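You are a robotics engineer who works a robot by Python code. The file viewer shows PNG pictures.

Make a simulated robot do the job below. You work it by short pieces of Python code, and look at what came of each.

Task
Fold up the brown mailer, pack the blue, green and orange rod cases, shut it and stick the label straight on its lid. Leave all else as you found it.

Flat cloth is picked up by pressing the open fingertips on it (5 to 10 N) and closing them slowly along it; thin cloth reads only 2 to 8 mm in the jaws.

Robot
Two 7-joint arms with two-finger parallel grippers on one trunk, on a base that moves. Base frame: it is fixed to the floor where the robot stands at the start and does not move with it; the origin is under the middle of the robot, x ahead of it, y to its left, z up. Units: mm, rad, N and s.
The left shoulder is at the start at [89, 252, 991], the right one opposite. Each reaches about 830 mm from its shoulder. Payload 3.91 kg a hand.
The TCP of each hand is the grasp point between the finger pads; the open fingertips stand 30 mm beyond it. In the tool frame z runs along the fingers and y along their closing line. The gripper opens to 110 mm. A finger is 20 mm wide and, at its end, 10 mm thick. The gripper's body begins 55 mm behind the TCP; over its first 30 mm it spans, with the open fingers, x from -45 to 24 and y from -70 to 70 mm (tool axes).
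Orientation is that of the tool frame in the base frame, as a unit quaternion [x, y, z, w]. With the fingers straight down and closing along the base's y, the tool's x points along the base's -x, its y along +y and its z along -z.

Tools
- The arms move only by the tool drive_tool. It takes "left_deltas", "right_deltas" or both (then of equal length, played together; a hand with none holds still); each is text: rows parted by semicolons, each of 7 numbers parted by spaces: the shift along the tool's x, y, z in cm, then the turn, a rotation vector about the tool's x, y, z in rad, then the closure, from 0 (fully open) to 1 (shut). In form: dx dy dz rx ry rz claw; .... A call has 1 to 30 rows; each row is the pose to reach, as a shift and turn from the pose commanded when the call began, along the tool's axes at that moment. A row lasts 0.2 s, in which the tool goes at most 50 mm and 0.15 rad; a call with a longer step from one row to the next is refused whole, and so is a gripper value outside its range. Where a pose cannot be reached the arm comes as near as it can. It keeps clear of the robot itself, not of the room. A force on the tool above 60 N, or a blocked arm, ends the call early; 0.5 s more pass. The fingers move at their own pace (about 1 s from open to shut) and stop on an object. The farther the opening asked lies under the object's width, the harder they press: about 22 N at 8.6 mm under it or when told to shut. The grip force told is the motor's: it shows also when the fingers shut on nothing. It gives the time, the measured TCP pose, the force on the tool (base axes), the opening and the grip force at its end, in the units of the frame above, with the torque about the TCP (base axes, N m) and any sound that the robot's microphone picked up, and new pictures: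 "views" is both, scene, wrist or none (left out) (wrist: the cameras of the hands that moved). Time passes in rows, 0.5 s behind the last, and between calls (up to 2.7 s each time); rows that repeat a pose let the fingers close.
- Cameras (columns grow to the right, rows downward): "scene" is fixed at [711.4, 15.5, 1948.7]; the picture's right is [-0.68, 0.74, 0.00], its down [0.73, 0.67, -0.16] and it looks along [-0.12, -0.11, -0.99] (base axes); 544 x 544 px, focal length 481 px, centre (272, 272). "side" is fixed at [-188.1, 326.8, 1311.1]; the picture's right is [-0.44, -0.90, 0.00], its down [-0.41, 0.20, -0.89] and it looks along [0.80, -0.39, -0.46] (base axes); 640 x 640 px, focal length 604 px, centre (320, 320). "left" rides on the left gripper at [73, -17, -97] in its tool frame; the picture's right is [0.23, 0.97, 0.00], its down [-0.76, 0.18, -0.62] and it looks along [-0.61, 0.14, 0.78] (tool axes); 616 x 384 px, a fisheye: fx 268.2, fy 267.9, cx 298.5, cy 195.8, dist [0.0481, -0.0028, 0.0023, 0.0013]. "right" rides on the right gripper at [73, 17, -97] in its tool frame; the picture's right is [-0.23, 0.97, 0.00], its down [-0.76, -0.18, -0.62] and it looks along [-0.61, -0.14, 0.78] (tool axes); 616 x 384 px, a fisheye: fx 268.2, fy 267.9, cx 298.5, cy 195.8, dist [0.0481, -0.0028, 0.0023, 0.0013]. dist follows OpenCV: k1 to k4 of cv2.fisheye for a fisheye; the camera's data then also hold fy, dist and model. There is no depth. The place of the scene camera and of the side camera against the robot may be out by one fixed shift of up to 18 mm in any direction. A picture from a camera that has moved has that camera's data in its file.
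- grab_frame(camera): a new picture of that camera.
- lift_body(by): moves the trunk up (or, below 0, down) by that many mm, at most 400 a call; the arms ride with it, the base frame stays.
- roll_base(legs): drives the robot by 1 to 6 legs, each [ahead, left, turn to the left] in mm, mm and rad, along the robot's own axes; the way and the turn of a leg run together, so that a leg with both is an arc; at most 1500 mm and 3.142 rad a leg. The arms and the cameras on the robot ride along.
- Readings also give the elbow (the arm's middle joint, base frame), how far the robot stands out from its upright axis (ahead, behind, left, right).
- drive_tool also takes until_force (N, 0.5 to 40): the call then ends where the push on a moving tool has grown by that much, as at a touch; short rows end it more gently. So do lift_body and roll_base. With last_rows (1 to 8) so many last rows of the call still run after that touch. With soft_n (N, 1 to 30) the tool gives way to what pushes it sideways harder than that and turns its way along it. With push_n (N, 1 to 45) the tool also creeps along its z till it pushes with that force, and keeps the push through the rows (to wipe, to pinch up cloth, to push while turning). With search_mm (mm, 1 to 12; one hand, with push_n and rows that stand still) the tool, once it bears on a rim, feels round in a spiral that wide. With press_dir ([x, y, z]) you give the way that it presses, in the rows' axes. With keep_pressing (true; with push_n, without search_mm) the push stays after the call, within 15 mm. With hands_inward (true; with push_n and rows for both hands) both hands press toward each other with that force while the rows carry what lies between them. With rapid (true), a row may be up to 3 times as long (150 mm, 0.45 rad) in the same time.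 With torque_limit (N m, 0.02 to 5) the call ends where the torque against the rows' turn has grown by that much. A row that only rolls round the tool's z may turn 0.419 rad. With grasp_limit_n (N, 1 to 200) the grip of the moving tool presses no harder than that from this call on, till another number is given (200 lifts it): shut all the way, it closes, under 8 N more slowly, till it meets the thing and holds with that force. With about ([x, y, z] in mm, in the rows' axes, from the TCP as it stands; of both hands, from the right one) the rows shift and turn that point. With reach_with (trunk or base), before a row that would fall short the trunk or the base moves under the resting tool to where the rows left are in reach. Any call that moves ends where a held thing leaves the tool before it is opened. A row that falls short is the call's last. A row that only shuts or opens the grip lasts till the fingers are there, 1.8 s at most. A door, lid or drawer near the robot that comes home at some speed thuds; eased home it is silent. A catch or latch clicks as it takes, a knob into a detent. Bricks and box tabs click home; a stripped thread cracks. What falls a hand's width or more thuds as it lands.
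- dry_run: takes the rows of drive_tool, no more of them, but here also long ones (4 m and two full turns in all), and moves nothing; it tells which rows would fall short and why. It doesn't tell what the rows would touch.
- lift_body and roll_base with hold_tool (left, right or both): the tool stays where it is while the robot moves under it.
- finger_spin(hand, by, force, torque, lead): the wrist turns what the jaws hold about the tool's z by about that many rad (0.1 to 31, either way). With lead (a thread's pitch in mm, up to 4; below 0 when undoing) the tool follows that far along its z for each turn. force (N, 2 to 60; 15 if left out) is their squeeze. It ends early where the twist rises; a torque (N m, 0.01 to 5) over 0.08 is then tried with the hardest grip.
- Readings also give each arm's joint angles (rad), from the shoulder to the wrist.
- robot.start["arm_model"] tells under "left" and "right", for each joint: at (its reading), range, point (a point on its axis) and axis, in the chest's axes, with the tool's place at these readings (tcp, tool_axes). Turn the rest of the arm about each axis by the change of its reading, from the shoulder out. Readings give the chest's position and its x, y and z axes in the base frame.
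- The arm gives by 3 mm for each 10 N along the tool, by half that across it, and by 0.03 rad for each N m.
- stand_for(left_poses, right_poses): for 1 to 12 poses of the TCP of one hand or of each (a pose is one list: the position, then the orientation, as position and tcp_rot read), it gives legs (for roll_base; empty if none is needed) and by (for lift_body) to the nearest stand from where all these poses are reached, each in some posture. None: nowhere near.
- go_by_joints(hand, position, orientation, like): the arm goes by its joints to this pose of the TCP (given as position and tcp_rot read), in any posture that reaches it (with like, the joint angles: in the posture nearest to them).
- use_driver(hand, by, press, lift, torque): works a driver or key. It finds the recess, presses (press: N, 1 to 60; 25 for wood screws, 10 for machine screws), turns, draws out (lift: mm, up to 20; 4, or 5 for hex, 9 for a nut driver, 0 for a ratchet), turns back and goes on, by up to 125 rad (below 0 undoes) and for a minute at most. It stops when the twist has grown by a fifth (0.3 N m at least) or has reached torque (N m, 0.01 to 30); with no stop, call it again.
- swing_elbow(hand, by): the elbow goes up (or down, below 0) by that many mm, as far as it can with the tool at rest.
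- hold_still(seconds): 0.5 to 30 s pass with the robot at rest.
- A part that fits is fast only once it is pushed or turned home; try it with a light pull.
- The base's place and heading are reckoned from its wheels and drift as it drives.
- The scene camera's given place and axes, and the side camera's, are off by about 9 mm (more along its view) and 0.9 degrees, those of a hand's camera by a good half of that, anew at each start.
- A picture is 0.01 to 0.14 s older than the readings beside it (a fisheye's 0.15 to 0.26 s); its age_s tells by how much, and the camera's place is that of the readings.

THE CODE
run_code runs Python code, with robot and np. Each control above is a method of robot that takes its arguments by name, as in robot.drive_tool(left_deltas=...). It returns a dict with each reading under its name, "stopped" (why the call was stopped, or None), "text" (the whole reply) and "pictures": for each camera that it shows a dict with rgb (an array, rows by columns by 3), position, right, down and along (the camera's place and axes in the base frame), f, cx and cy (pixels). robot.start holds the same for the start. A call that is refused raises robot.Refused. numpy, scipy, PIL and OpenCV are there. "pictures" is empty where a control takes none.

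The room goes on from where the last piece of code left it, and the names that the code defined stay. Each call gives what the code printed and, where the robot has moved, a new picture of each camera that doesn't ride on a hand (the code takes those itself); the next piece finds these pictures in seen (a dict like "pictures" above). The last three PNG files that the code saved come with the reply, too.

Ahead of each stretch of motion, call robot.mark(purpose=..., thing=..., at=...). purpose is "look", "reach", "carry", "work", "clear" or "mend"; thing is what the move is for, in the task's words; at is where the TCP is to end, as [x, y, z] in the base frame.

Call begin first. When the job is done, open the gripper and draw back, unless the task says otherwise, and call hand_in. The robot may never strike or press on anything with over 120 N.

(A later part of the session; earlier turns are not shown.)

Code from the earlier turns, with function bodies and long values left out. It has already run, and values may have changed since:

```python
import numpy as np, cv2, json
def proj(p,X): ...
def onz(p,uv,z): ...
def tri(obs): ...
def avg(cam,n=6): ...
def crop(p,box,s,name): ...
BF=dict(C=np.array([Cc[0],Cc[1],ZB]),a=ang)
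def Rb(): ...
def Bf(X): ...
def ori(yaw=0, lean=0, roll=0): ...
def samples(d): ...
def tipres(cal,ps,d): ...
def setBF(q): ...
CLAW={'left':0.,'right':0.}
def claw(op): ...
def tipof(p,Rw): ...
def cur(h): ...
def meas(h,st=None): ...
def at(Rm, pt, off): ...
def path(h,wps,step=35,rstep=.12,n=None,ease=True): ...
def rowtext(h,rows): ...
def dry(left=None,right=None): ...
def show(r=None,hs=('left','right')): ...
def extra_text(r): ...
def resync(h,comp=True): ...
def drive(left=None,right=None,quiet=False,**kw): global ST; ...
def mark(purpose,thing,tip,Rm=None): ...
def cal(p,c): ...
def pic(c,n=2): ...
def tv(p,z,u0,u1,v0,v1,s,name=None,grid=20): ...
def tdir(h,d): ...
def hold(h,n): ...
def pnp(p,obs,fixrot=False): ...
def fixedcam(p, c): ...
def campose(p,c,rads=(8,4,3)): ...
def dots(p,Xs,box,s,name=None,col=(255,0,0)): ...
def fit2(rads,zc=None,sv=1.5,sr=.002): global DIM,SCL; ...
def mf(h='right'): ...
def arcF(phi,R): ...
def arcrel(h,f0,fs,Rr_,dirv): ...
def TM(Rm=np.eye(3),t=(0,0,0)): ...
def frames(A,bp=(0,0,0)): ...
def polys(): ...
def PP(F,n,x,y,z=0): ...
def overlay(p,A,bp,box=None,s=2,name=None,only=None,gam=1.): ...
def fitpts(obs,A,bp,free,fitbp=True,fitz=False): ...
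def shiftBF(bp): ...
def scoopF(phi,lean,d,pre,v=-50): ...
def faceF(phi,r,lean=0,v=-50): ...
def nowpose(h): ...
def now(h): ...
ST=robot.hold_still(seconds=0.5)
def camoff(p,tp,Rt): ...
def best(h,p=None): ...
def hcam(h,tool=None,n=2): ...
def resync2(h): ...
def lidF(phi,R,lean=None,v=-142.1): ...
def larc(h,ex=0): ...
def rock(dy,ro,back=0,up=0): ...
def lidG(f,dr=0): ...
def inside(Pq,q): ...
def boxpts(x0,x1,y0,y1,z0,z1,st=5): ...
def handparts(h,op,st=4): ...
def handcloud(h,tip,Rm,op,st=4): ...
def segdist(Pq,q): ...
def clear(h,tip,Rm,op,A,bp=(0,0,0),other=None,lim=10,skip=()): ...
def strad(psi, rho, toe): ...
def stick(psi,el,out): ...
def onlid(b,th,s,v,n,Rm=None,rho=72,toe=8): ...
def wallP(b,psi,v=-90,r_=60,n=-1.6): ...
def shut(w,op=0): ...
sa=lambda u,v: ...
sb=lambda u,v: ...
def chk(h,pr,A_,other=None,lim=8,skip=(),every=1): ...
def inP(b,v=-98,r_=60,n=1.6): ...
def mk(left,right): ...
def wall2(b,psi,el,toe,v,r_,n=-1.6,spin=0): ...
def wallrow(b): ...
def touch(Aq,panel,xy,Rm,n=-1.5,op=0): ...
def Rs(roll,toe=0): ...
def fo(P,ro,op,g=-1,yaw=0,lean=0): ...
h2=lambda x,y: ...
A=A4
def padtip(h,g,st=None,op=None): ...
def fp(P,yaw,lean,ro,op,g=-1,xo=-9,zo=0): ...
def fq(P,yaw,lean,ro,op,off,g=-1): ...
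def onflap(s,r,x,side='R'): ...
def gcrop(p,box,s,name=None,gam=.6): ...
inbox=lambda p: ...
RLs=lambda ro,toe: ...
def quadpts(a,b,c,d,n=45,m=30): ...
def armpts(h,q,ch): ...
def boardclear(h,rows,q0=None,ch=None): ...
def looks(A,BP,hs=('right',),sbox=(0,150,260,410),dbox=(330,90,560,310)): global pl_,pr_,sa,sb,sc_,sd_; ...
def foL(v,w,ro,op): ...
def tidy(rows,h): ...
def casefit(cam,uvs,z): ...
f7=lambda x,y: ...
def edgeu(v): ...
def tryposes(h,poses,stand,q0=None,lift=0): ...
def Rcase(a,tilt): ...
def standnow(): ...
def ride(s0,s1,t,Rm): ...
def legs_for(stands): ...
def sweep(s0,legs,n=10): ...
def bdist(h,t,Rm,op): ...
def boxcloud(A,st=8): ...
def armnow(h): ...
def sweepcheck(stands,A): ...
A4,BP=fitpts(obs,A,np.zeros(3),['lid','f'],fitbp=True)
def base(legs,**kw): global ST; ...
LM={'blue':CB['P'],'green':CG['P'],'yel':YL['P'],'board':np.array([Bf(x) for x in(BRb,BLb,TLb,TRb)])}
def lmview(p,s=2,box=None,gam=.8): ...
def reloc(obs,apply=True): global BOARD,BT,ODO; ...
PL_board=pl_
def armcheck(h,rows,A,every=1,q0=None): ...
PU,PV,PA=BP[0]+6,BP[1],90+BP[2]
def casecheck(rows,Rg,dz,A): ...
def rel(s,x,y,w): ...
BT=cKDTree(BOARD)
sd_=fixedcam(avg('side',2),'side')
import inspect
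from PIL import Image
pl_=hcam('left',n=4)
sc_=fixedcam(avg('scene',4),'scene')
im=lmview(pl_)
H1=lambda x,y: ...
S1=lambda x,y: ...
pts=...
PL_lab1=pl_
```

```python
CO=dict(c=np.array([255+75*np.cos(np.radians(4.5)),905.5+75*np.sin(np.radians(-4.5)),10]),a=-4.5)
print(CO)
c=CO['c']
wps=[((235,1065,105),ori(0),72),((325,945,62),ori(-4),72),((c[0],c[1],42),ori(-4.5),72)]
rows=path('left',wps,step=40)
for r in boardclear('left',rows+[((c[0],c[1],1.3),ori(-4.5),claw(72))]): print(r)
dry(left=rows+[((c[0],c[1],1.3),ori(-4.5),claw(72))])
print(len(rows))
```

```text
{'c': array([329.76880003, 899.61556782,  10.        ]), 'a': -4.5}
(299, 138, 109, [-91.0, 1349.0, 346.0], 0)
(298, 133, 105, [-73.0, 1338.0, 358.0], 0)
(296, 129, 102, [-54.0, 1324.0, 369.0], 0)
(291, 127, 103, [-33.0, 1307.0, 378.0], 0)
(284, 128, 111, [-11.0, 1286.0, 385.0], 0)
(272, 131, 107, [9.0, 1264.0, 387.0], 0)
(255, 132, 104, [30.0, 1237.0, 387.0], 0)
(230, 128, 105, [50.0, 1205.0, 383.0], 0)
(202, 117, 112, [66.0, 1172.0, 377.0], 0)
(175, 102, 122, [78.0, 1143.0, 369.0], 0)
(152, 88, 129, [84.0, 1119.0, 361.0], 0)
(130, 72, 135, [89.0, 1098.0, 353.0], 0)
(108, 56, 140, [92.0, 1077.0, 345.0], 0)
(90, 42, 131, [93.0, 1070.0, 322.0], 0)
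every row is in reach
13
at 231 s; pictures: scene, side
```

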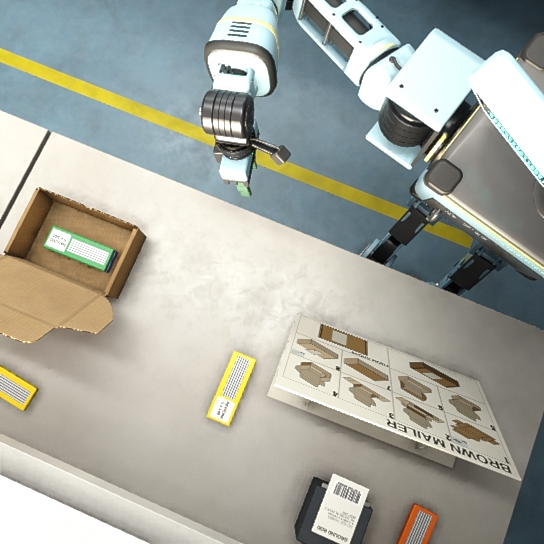

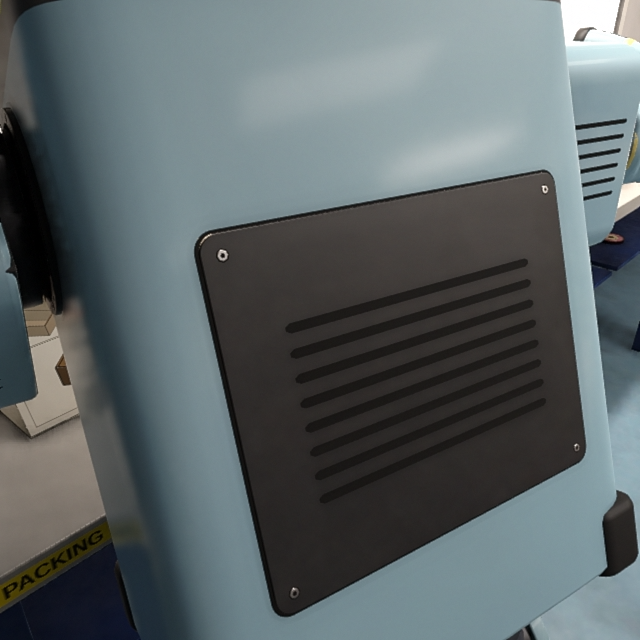

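```python
mark('reach','orange rod case',(c[0],c[1],1.3),ori(-4.5))
r=drive(left=rows)
pl_=hcam('left',n=3); Image.fromarray(gcrop(pl_,(0,0,616,384),2,gam=.8)).save('a.png')
print(Bf(ST['left_elbow']) if 'left_elbow' in ST else [k for k in ST])
```

```text
>> left joints allow a turn about the tool's z of: [3.665, -2.443] | stops so far: 1
L tip [329.9 900.2  41.3] cmd [329.8 899.6  42. ] dR [0.1 0.2 0.2] F [-0.2  0.1 -0.8] T [ 0.02 -0.02 -0.02] op 71.9 g 0.1 q [ 2.    0.48 -1.97  0.98  1.84 -1.3   0.68]
R tip [-234.3  328.2  150.5] cmd [-234.9  328.5  150.6] dR [0. 0. 0.] F [-0.1 -0.8  0.1] T [ 0.01  0.02 -0.01] op 50.4 g 0.0 q [ 1.9   1.89 -1.4   2.33  1.81 -1.56  1.52]
[  94.47630014 1084.34384528  336.5       ]
at 234 s; pictures: scene, side, a.png
```

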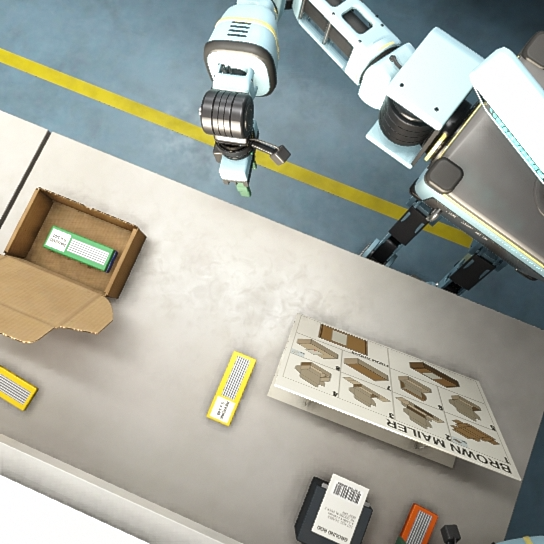

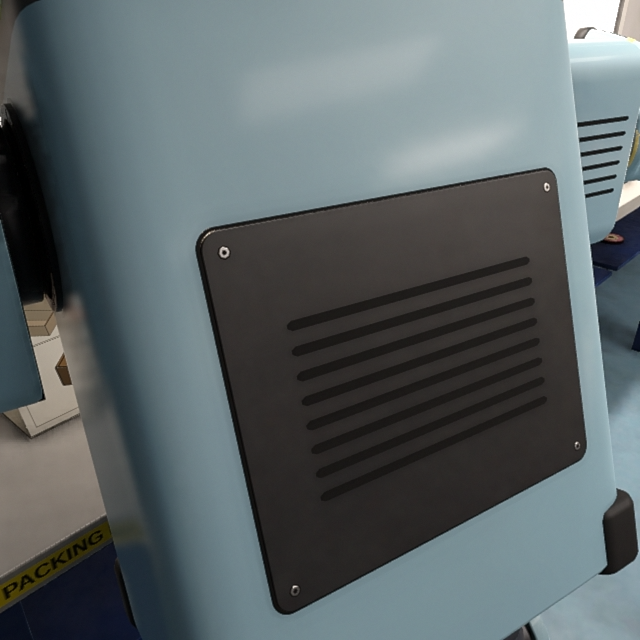

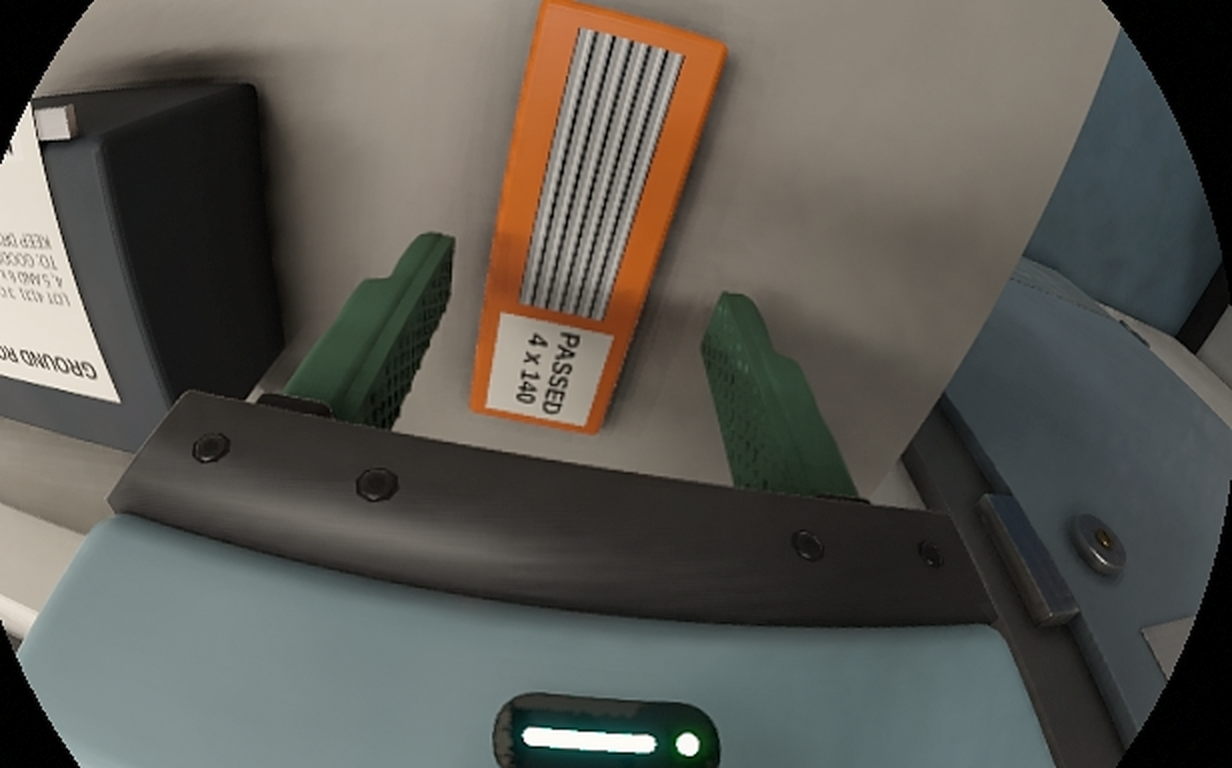

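```python
PL_lab2=pl_
uv=np.array([(543,-4),(471,410),(599,434),(729,46)])/2
CO=casefit(pl_,uv,10)
for z in (9,11,12): casefit(pl_,uv,z)
# label far-left corner and dispenser corners by two hand views
for k,(a,b) in {'lab far-left':((281,693),(121,403)),'disp top FL':((236,453),(97,145)),'disp bot FL':((432,252),(256,86)),'bar end top front':((190,410),(66,107))}.items():
    r=tri([(PL_lab1,H1(*a)),(pl_,np.array(b)/2)]); print(k,Bf(r[0]).round(1),np.round(r[1],1).tolist())
```

```text
[332.5 896.7  10. ] L 149.9 W 52.8 ang -5.5
[333.  896.7   9. ] L 150.8 W 53.1 ang -5.5
[332.1 896.6  11. ] L 148.9 W 52.4 ang -5.5
[331.6 896.6  12. ] L 148.0 W 52.1 ang -5.5
lab far-left [360.8 763.7  76.7] [[-0.0, 0.0], [0.1, -0.0]]
disp top FL [285.7 780.8  69.8] [[-0.2, 0.0], [0.6, -0.0]]
disp bot FL [2.851e+02 7.833e+02 2.000e-01] [[-0.0, -0.0], [0.0, 0.0]]
bar end top front [275.6 772.7  70.6] [[0.0, -0.0], [-0.1, 0.0]]
at 234 s; pictures: none, as the robot has not moved
```

```python
CO=casefit(pl_,uv,10); c=CO['c']; Rg=ori(CO['a'])
rows=path('left',[((c[0],c[1],20),Rg,72),((c[0],c[1],1.5),Rg,72)],n=4)
rows+=[shut(rows[-1],36)]
r=drive(left=rows)
pl_=hcam('left',n=2); Image.fromarray(gcrop(pl_,(0,0,616,384),2,gam=.8)).save('a.png')
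```

```text
[332.5 896.7  10. ] L 149.9 W 52.8 ang -5.5
  >> left joints allow a turn about the tool's z of: [3.665, -2.443] | stops so far: 1
L tip [332.4 897.6   1.3] cmd [332.5 896.7   1.5] dR [-0.1  0.3 -0.2] F [0.2 0.1 1.3] T [ 0.07 -0.02  0.03] op 53.4 g 21.8 q [ 1.96  0.44 -2.01  0.92  1.86 -1.24  0.63]
R tip [-234.5  328.3  150.6] cmd [-234.9  328.5  150.6] dR [0. 0. 0.] F [-0.  -0.3 -1. ] T [ 0.01 -0.01  0.01] op 50.4 g 0.1 q [ 1.91  1.89 -1.39  2.33  1.82 -1.57  1.52]
at 236 s; pictures: scene, side, a.png
```

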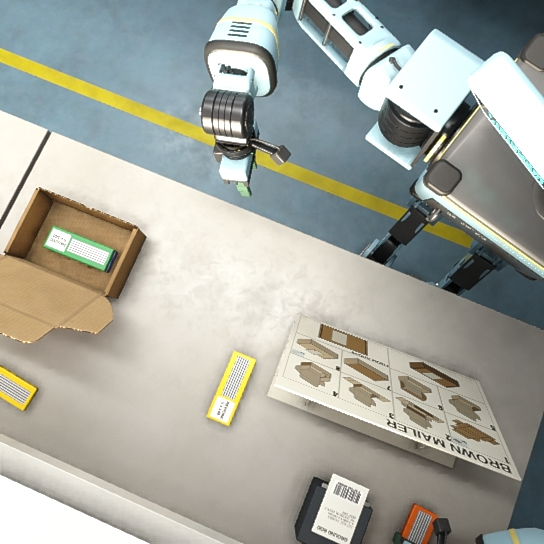

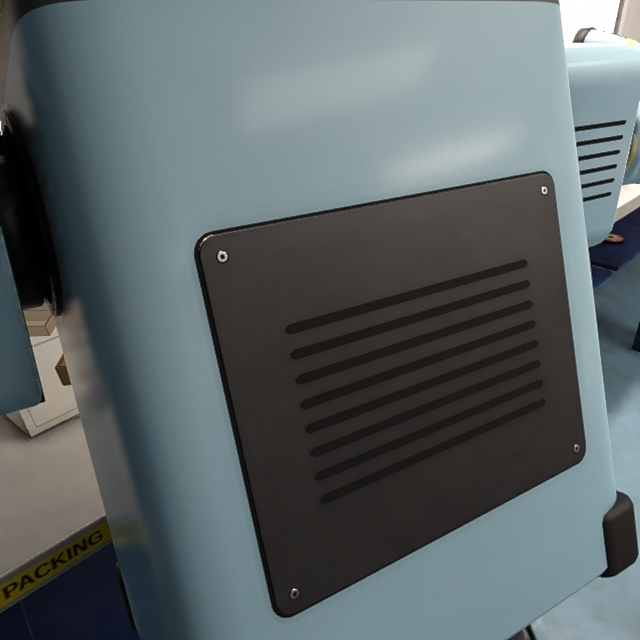

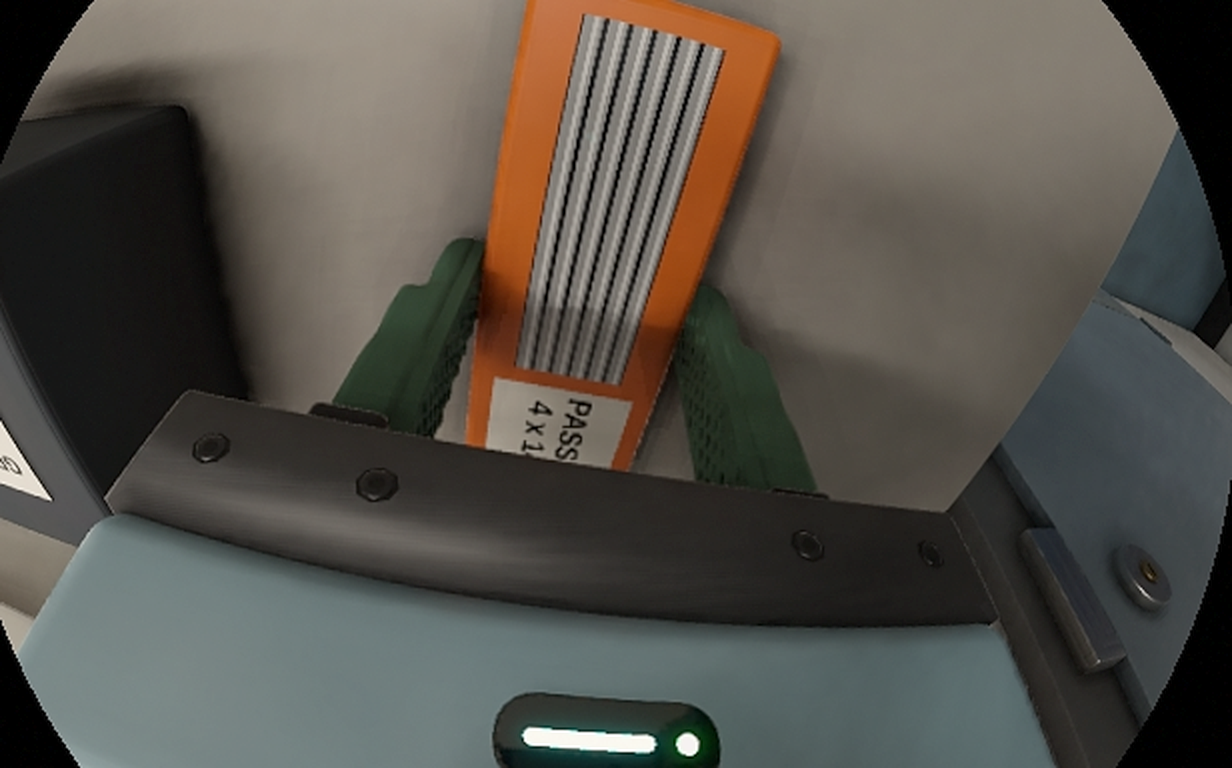

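```python
cl=CLAW['left']
wps=[((331,901,40),ori(-5.5)),((312,975,80),ori(-18)),((210,1078,120),ori(-55)),((40,1095,150),ori(-108.4))]
rows=path('left',wps,step=42,rstep=.135)
print(len(rows))
bc=boardclear('left',rows)
g=np.array([[x,y,z] for x in np.linspace(-75,75,16) for y in (-26,26) for z in (-2,9)])
for r_,(t,Rm,c_) in zip(bc,rows):
    X=g@(Rm@ori(0).T).T+t
    print(t.round(),r_,'case',BT.query(X@Rb().T+BF['C'])[0].min().round())
dry(left=rows)
```

```text
19
[332. 899.  30.] (103, 53, 145, [95.0, 1079.0, 332.0], 0) case 105.0
[330. 907.  49.] (119, 65, 138, [94.0, 1091.0, 344.0], 0) case 110.0
[324. 932.  63.] (147, 84, 127, [88.0, 1118.0, 355.0], 0) case 110.0
[316. 963.  75.] (177, 103, 118, [79.0, 1149.0, 363.0], 0) case 110.0
[306. 987.  85.] (199, 116, 118, [70.0, 1174.0, 369.0], 0) case 117.0
[ 292. 1010.   94.] (221, 126, 127, [57.0, 1200.0, 374.0], 0) case 129.0
[ 274. 1033.  101.] (242, 133, 126, [41.0, 1227.0, 376.0], 0) case 146.0
[ 253. 1054.  108.] (261, 137, 122, [23.0, 1253.0, 377.0], 0) case 156.0
[ 231. 1070.  115.] (274, 135, 117, [5.0, 1275.0, 375.0], 0) case 153.0
[ 209. 1078.  120.] (281, 131, 107, [-11.0, 1292.0, 373.0], 0) case 139.0
[ 188. 1082.  125.] (286, 127, 103, [-25.0, 1305.0, 369.0], 0) case 118.0
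[ 167. 1086.  130.] (290, 125, 108, [-38.0, 1316.0, 365.0], 0) case 101.0
[ 147. 1088.  135.] (292, 125, 111, [-51.0, 1326.0, 361.0], 0) case 88.0
[ 127. 1091.  139.] (294, 126, 110, [-63.0, 1334.0, 356.0], 0) case 83.0
[ 108. 1092.  142.] (295, 128, 113, [-74.0, 1341.0, 350.0], 0) case 84.0
[  90. 1094.  145.] (296, 132, 114, [-84.0, 1347.0, 345.0], 0) case 88.0
[  73. 1094.  147.] (296, 137, 115, [-94.0, 1352.0, 339.0], 0) case 84.0
[  56. 1095.  149.] (296, 142, 118, [-103.0, 1357.0, 334.0], 0) case 84.0
[  40. 1095.  150.] (296, 148, 120, [-112.0, 1361.0, 329.0], 0) case 84.0
every row is in reach
at 236 s; pictures: scene, side
```

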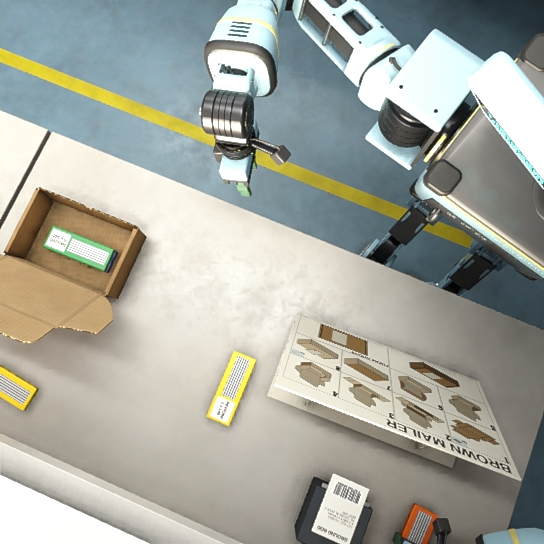

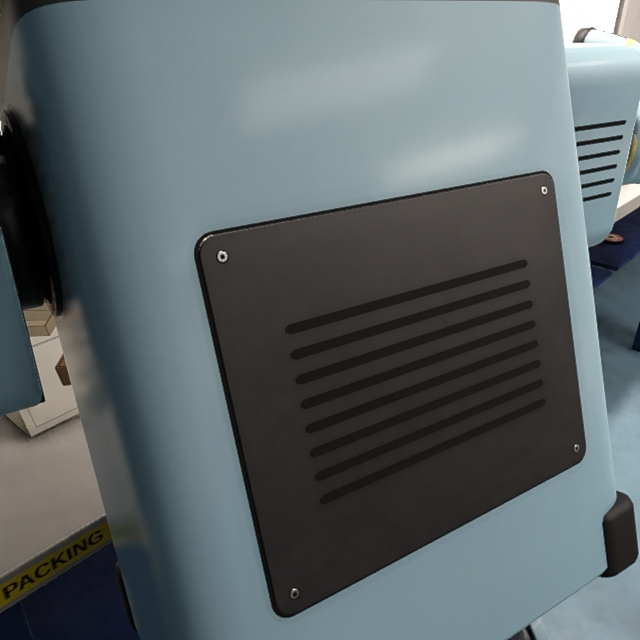

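```python
mark('carry','orange rod case',(PU,PV,30),Rcase(PA,0))
r=drive(left=rows)
legs=sweepcheck([(-430,700,0),(-425,30,0)],A); print(legs)
```

```text
>> left joints allow a turn about the tool's z of: [2.269, -3.665] | stops so far: 1
L tip [  40.1 1095.4  149.3] cmd [  40. 1095.  150.] dR [-0.2  0.2 -0.2] F [-0.4  0.2 -1.5] T [-0.02  0.02  0.  ] op 53.4 g 21.5 q [ 2.4   1.58 -1.87  2.41  1.7  -1.68 -0.75]
R tip [-234.5  328.3  150.5] cmd [-234.9  328.5  150.6] dR [0. 0. 0.] F [-0.3 -0.3  0. ] T [-0.04 -0.02 -0.02] op 50.4 g 0.1 q [ 1.91  1.89 -1.4   2.33  1.81 -1.57  1.52]
[-369.0, 816.0, -15.0] r el[-552, 266, 335] tip[-229, 321, 151] box 312/237 board 368/280 l el[-138, 1357, 332] tip[23, 1095, 150] box 886/881 board 152/123
[-378.0, 804.0, -14.0] r el[-544, 249, 335] tip[-222, 313, 151] box 305/229 board 367/281 l el[-163, 1352, 332] tip[6, 1095, 150] box 888/883 board 159/127
[-385.0, 792.0, -12.0] r el[-535, 232, 335] tip[-215, 306, 151] box 298/221 board 366/281 l el[-187, 1346, 332] tip[-10, 1094, 150] box 890/884 board 167/132
[-393.0, 779.0, -10.0] r el[-526, 215, 335] tip[-208, 299, 151] box 292/213 board 364/281 l el[-211, 1339, 332] tip[-27, 1092, 150] box 886/886 board 176/137
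[-400.0, 766.0, -9.0] r el[-516, 198, 335] tip[-201, 292, 151] box 286/205 board 363/282 l el[-235, 1331, 332] tip[-44, 1091, 150] box 880/887 board 184/144
[-407.0, 754.0, -7.0] r el[-506, 182, 335] tip[-194, 285, 151] box 280/197 board 361/282 l el[-259, 1323, 332] tip[-60, 1088, 150] box 874/887 board 194/151
[-413.0, 740.0, -5.0] r el[-495, 166, 335] tip[-186, 278, 151] box 275/190 board 360/282 l el[-283, 1314, 332] tip[-77, 1085, 150] box 868/888 board 203/158
[-419.0, 727.0, -3.0] r el[-484, 151, 335] tip[-179, 272, 151] box 269/182 board 358/282 l el[-306, 1304, 332] tip[-93, 1082, 150] box 861/888 board 213/166
[-425.0, 714.0, -2.0] r el[-472, 136, 335] tip[-171, 266, 151] box 264/175 board 356/283 l el[-329, 1294, 332] tip[-110, 1078, 150] box 855/889 board 224/174
[-430.0, 700.0, -0.0] r el[-460, 121, 335] tip[-163, 260, 151] box 260/168 board 354/283 l el[-351, 1283, 332] tip[-126, 1074, 150] box 848/889 board 234/180
[-430.0, 633.0, -0.0] r el[-460, 54, 335] tip[-162, 193, 151] box 246/120 board 402/339 l el[-351, 1216, 332] tip[-126, 1007, 150] box 788/825 board 208/139
[-429.0, 566.0, -0.0] r el[-459, -13, 335] tip[-162, 126, 151] box 245/95 board 442/398 l el[-350, 1149, 332] tip[-125, 940, 150] box 729/761 board 197/123
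[-429.0, 499.0, -0.0] r el[-459, -80, 335] tip[-161, 59, 151] box 244/94 board 472/460 l el[-350, 1082, 332] tip[-125, 873, 150] box 672/698 board 198/122
[-428.0, 432.0, -0.0] r el[-458, -147, 335] tip[-161, -8, 151] box 243/93 board 502/479 l el[-349, 1015, 332] tip[-124, 806, 150] box 616/636 board 199/121
[-428.0, 365.0, -0.0] r el[-458, -214, 335] tip[-160, -75, 151] box 243/92 board 471/441 l el[-349, 948, 332] tip[-124, 739, 150] box 563/575 board 201/121
[-427.0, 298.0, -0.0] r el[-457, -281, 335] tip[-160, -142, 151] box 249/94 board 447/403 l el[-348, 881, 332] tip[-123, 672, 150] box 512/515 board 202/121
[-427.0, 231.0, -0.0] r el[-457, -348, 335] tip[-159, -209, 151] box 269/120 board 430/374 l el[-348, 814, 332] tip[-123, 605, 150] box 465/455 board 203/120
[-426.0, 164.0, -0.0] r el[-456, -415, 335] tip[-159, -276, 151] box 301/168 board 422/355 l el[-347, 747, 332] tip[-122, 538, 150] box 423/397 board 204/120
[-426.0, 97.0, -0.0] r el[-456, -482, 335] tip[-158, -343, 151] box 330/226 board 420/348 l el[-347, 680, 332] tip[-122, 471, 150] box 386/340 board 207/124
[-425.0, 30.0, -0.0] r el[-455, -549, 335] tip[-158, -410, 151] box 342/288 board 417/346 l el[-346, 613, 332] tip[-121, 404, 150] box 343/276 board 223/156
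[[-49.71908036601331, -137.17486679970634, 0.29949504400186466], [5.000000000000116, -669.9999999999998, 0.0]]
at 240 s; pictures: scene, side
```

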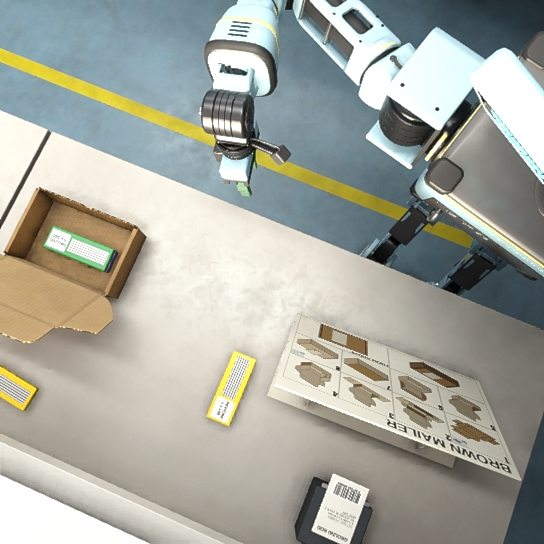

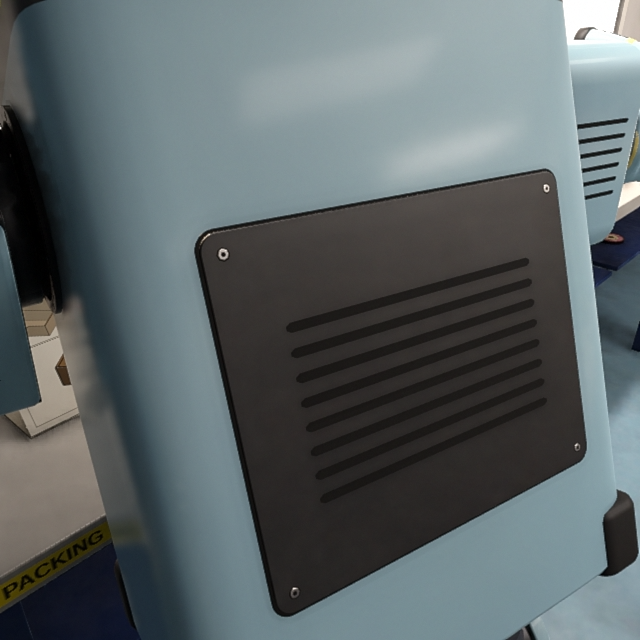

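```python
r=base(legs)
looks(A,BP,hs=('left','right'))
```

```text
STOPPED: stopped in leg 2: the robot was blocked (the scanner: something stands in the base's way); the commanded pose is now the measured one
  >> stops so far: 2 | stopped in leg 2: the robot was blocked (the scanner: something stands in the base's way); the commanded pose is now the measured one
stand [-4.275e+02  3.010e+01  2.000e-01]
L tip [-127.2  406.8  149.9] cmd [-126.8  407.8  150.3] dR [0. 0. 0.] F [-0.5  0.  -0.9] T [-0.01  0.02  0.01] op 53.4 g 21.9 q [ 2.4   1.58 -1.87  2.41  1.7  -1.68 -0.75]
R tip [-158.9 -407.   150.4] cmd [-158.4 -407.9  150.1] dR [0. 0. 0.] F [ 1.  -0.1  0.2] T [0.02 0.01 0.02] op 50.4 g 0.1 q [ 1.91  1.89 -1.4   2.33  1.81 -1.57  1.52]
at 252 s; pictures: scene, side, a.png, b.png, c.png
```

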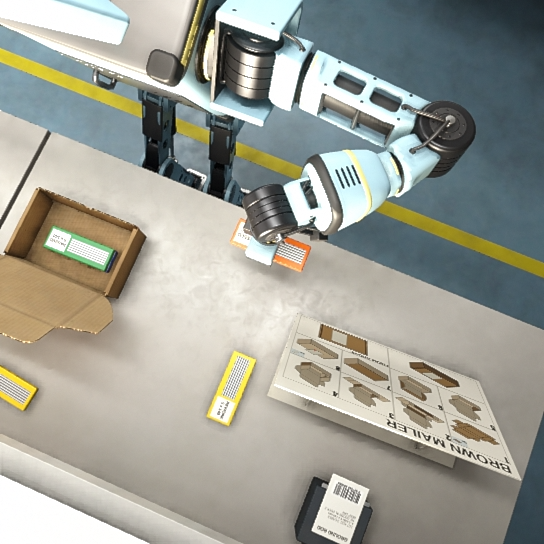

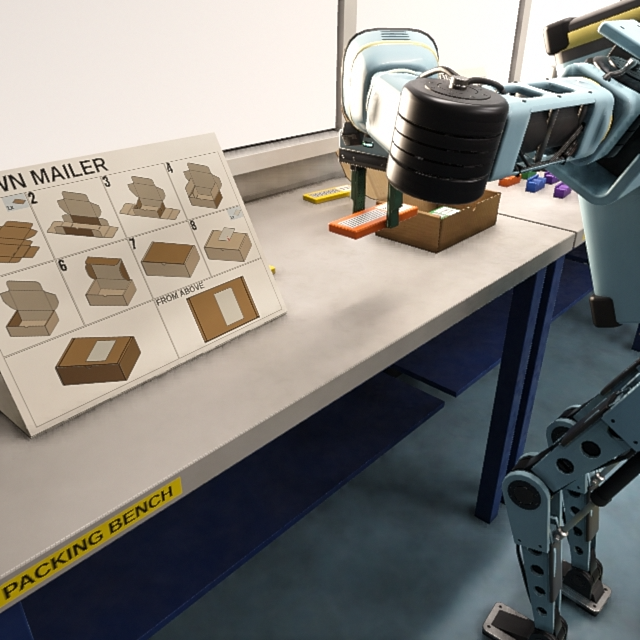

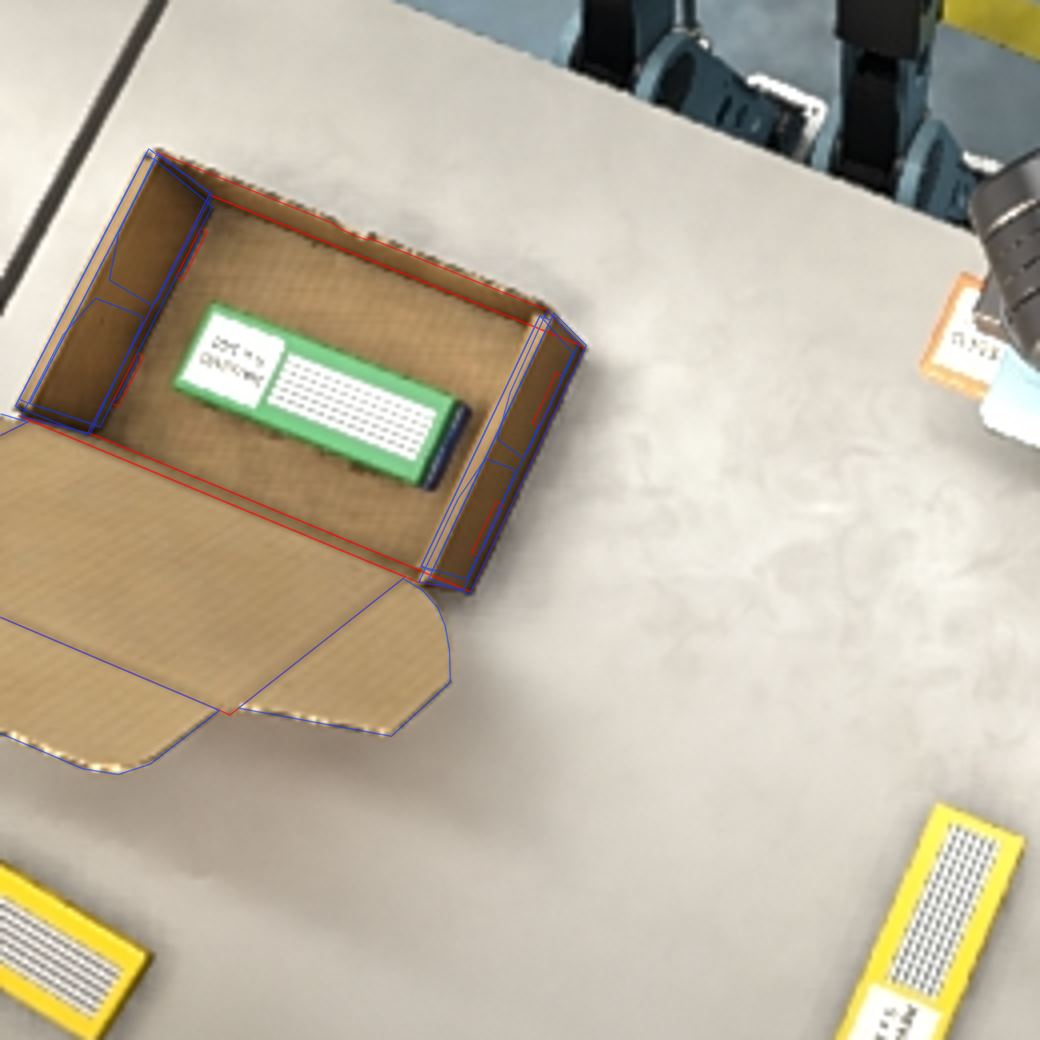

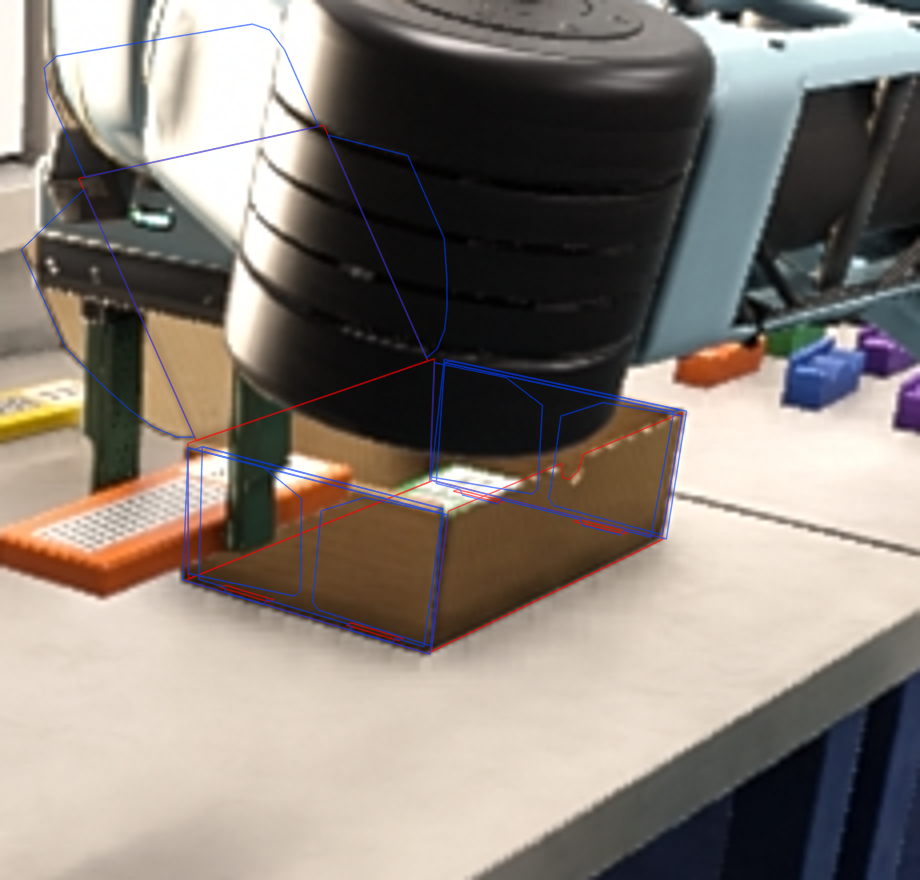

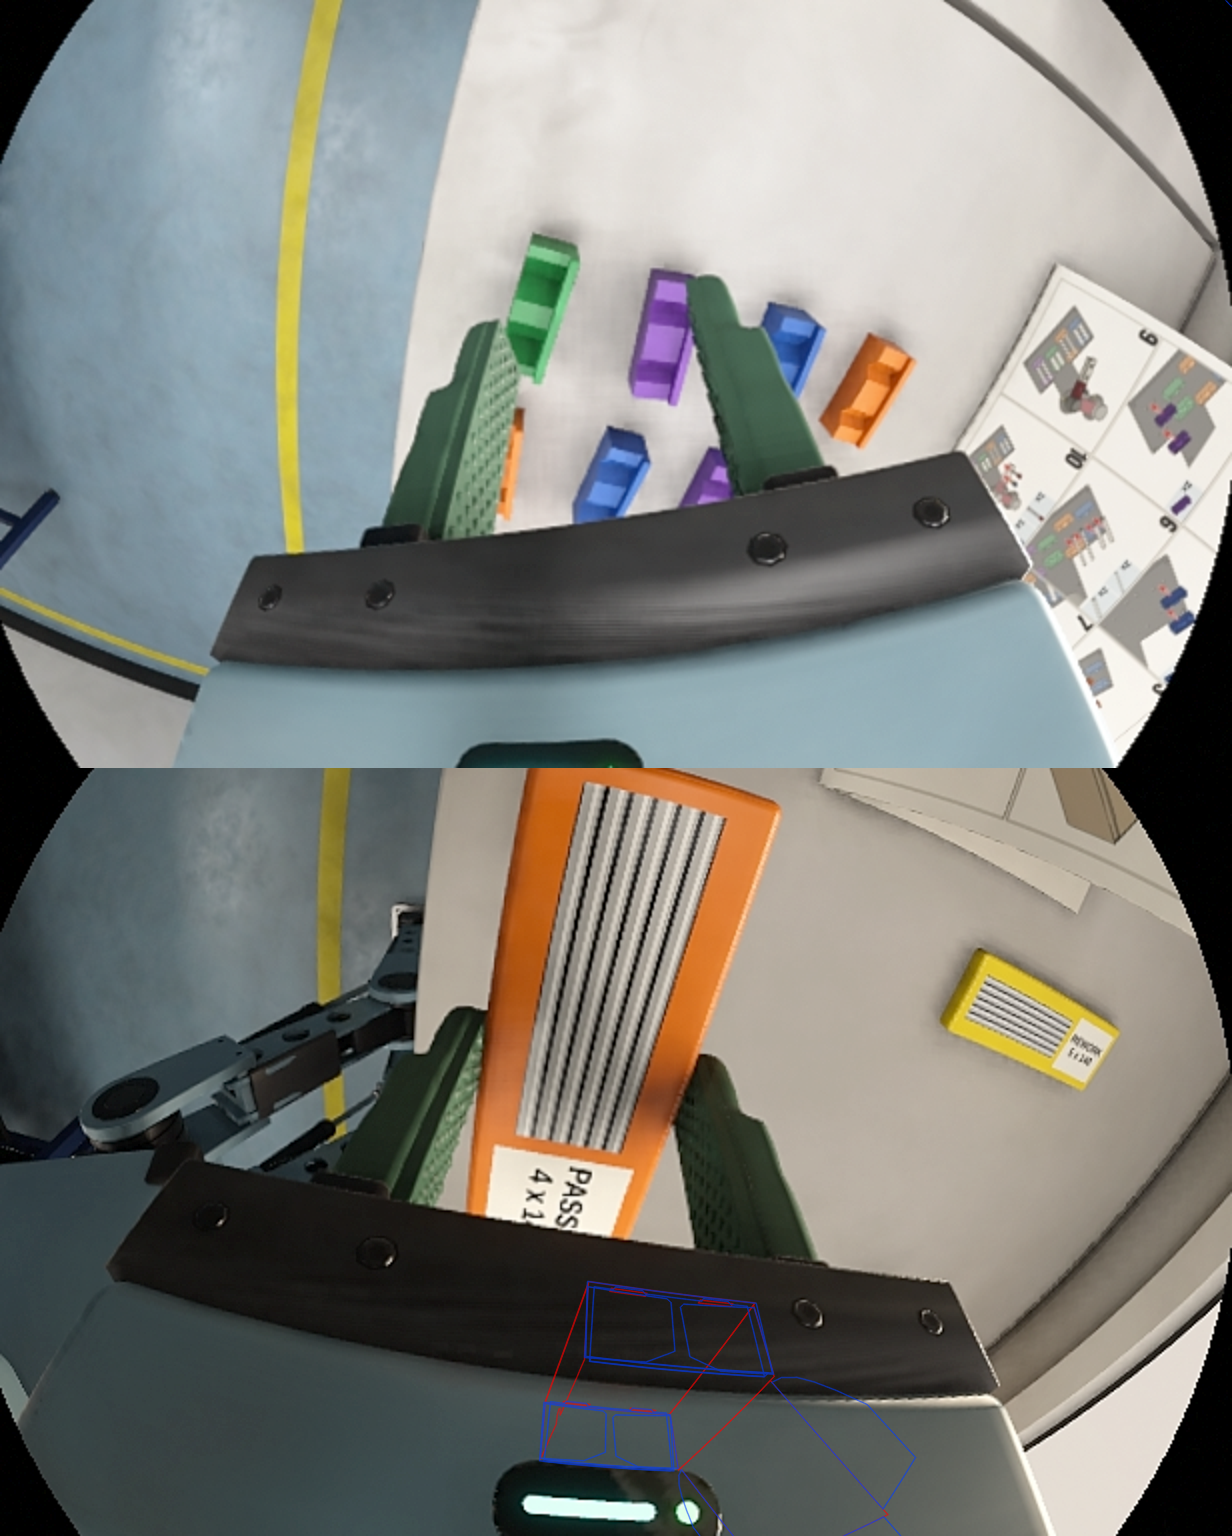

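```python
Image.fromarray(lmview(pl_,s=6,box=(440,60,600,180))).save('a.png')
gcrop(pl_,(440,60,600,180),6,'b.png',gam=.8)
print(proj(pl_,LM['yel']@Rb().T+BF['C']))
```

```text
[[476.92346768 127.88525391]
 [494.65053333  91.09105066]
 [560.57475147 129.81241136]
 [543.42103333 158.56845862]]
at 252 s; pictures: a.png, b.png
```

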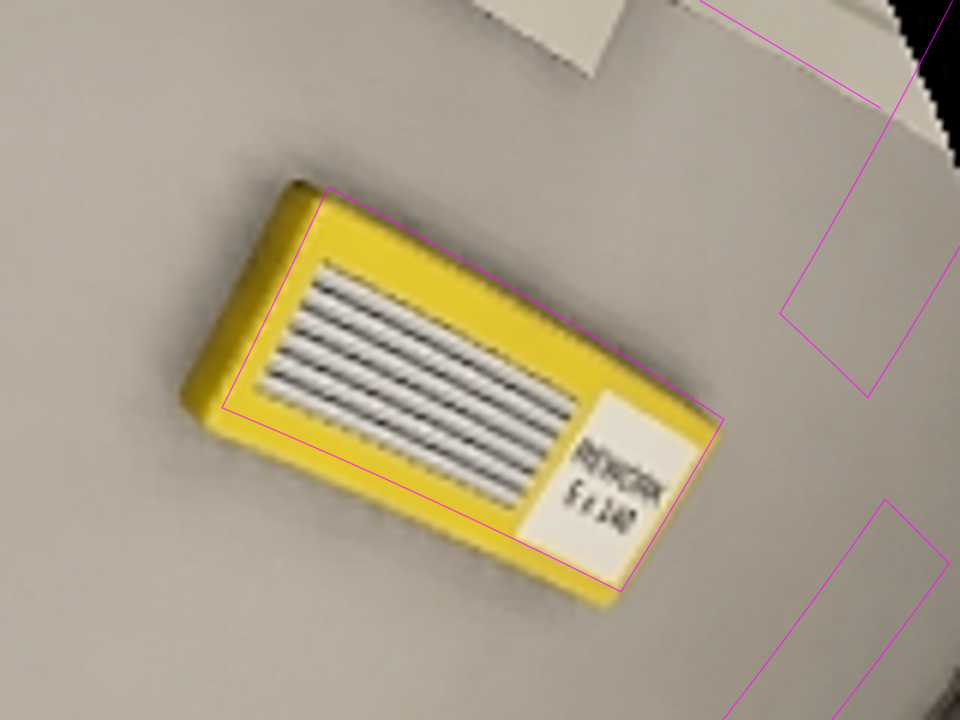

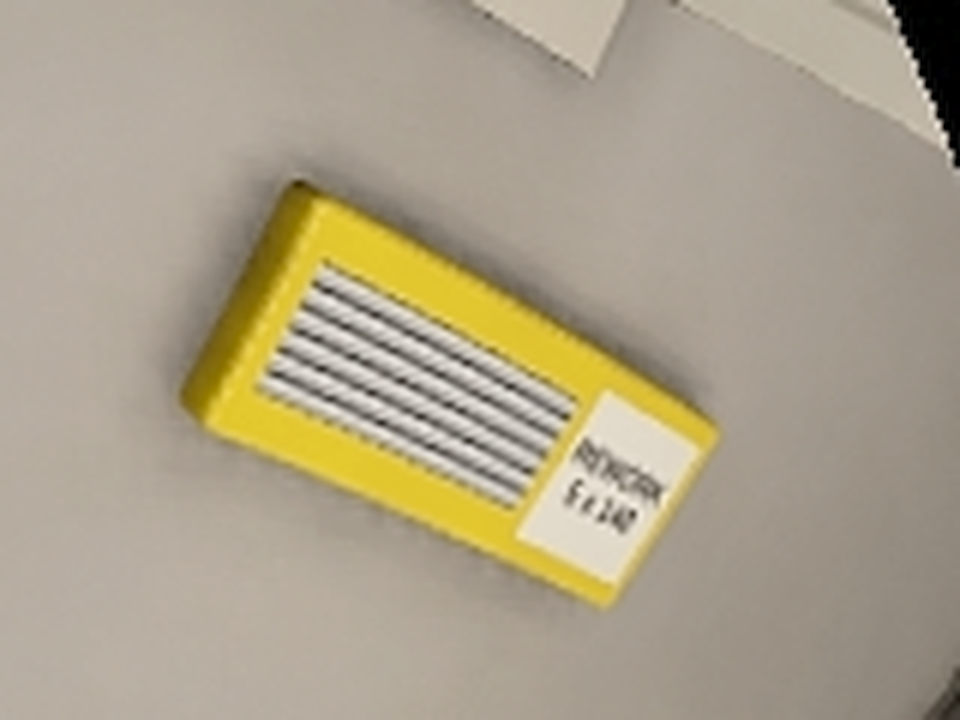

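```python
gcrop(sd_,(0,130,290,440),4,'a.png',gam=1.)
gcrop(sd_,(330,130,440,250),9,'b.png',gam=.7)
Image.fromarray(PL_board['rgb']).resize((1232,768),Image.LANCZOS).save('c.png')
```

```text
at 252 s; pictures: a.png, b.png, c.png
```

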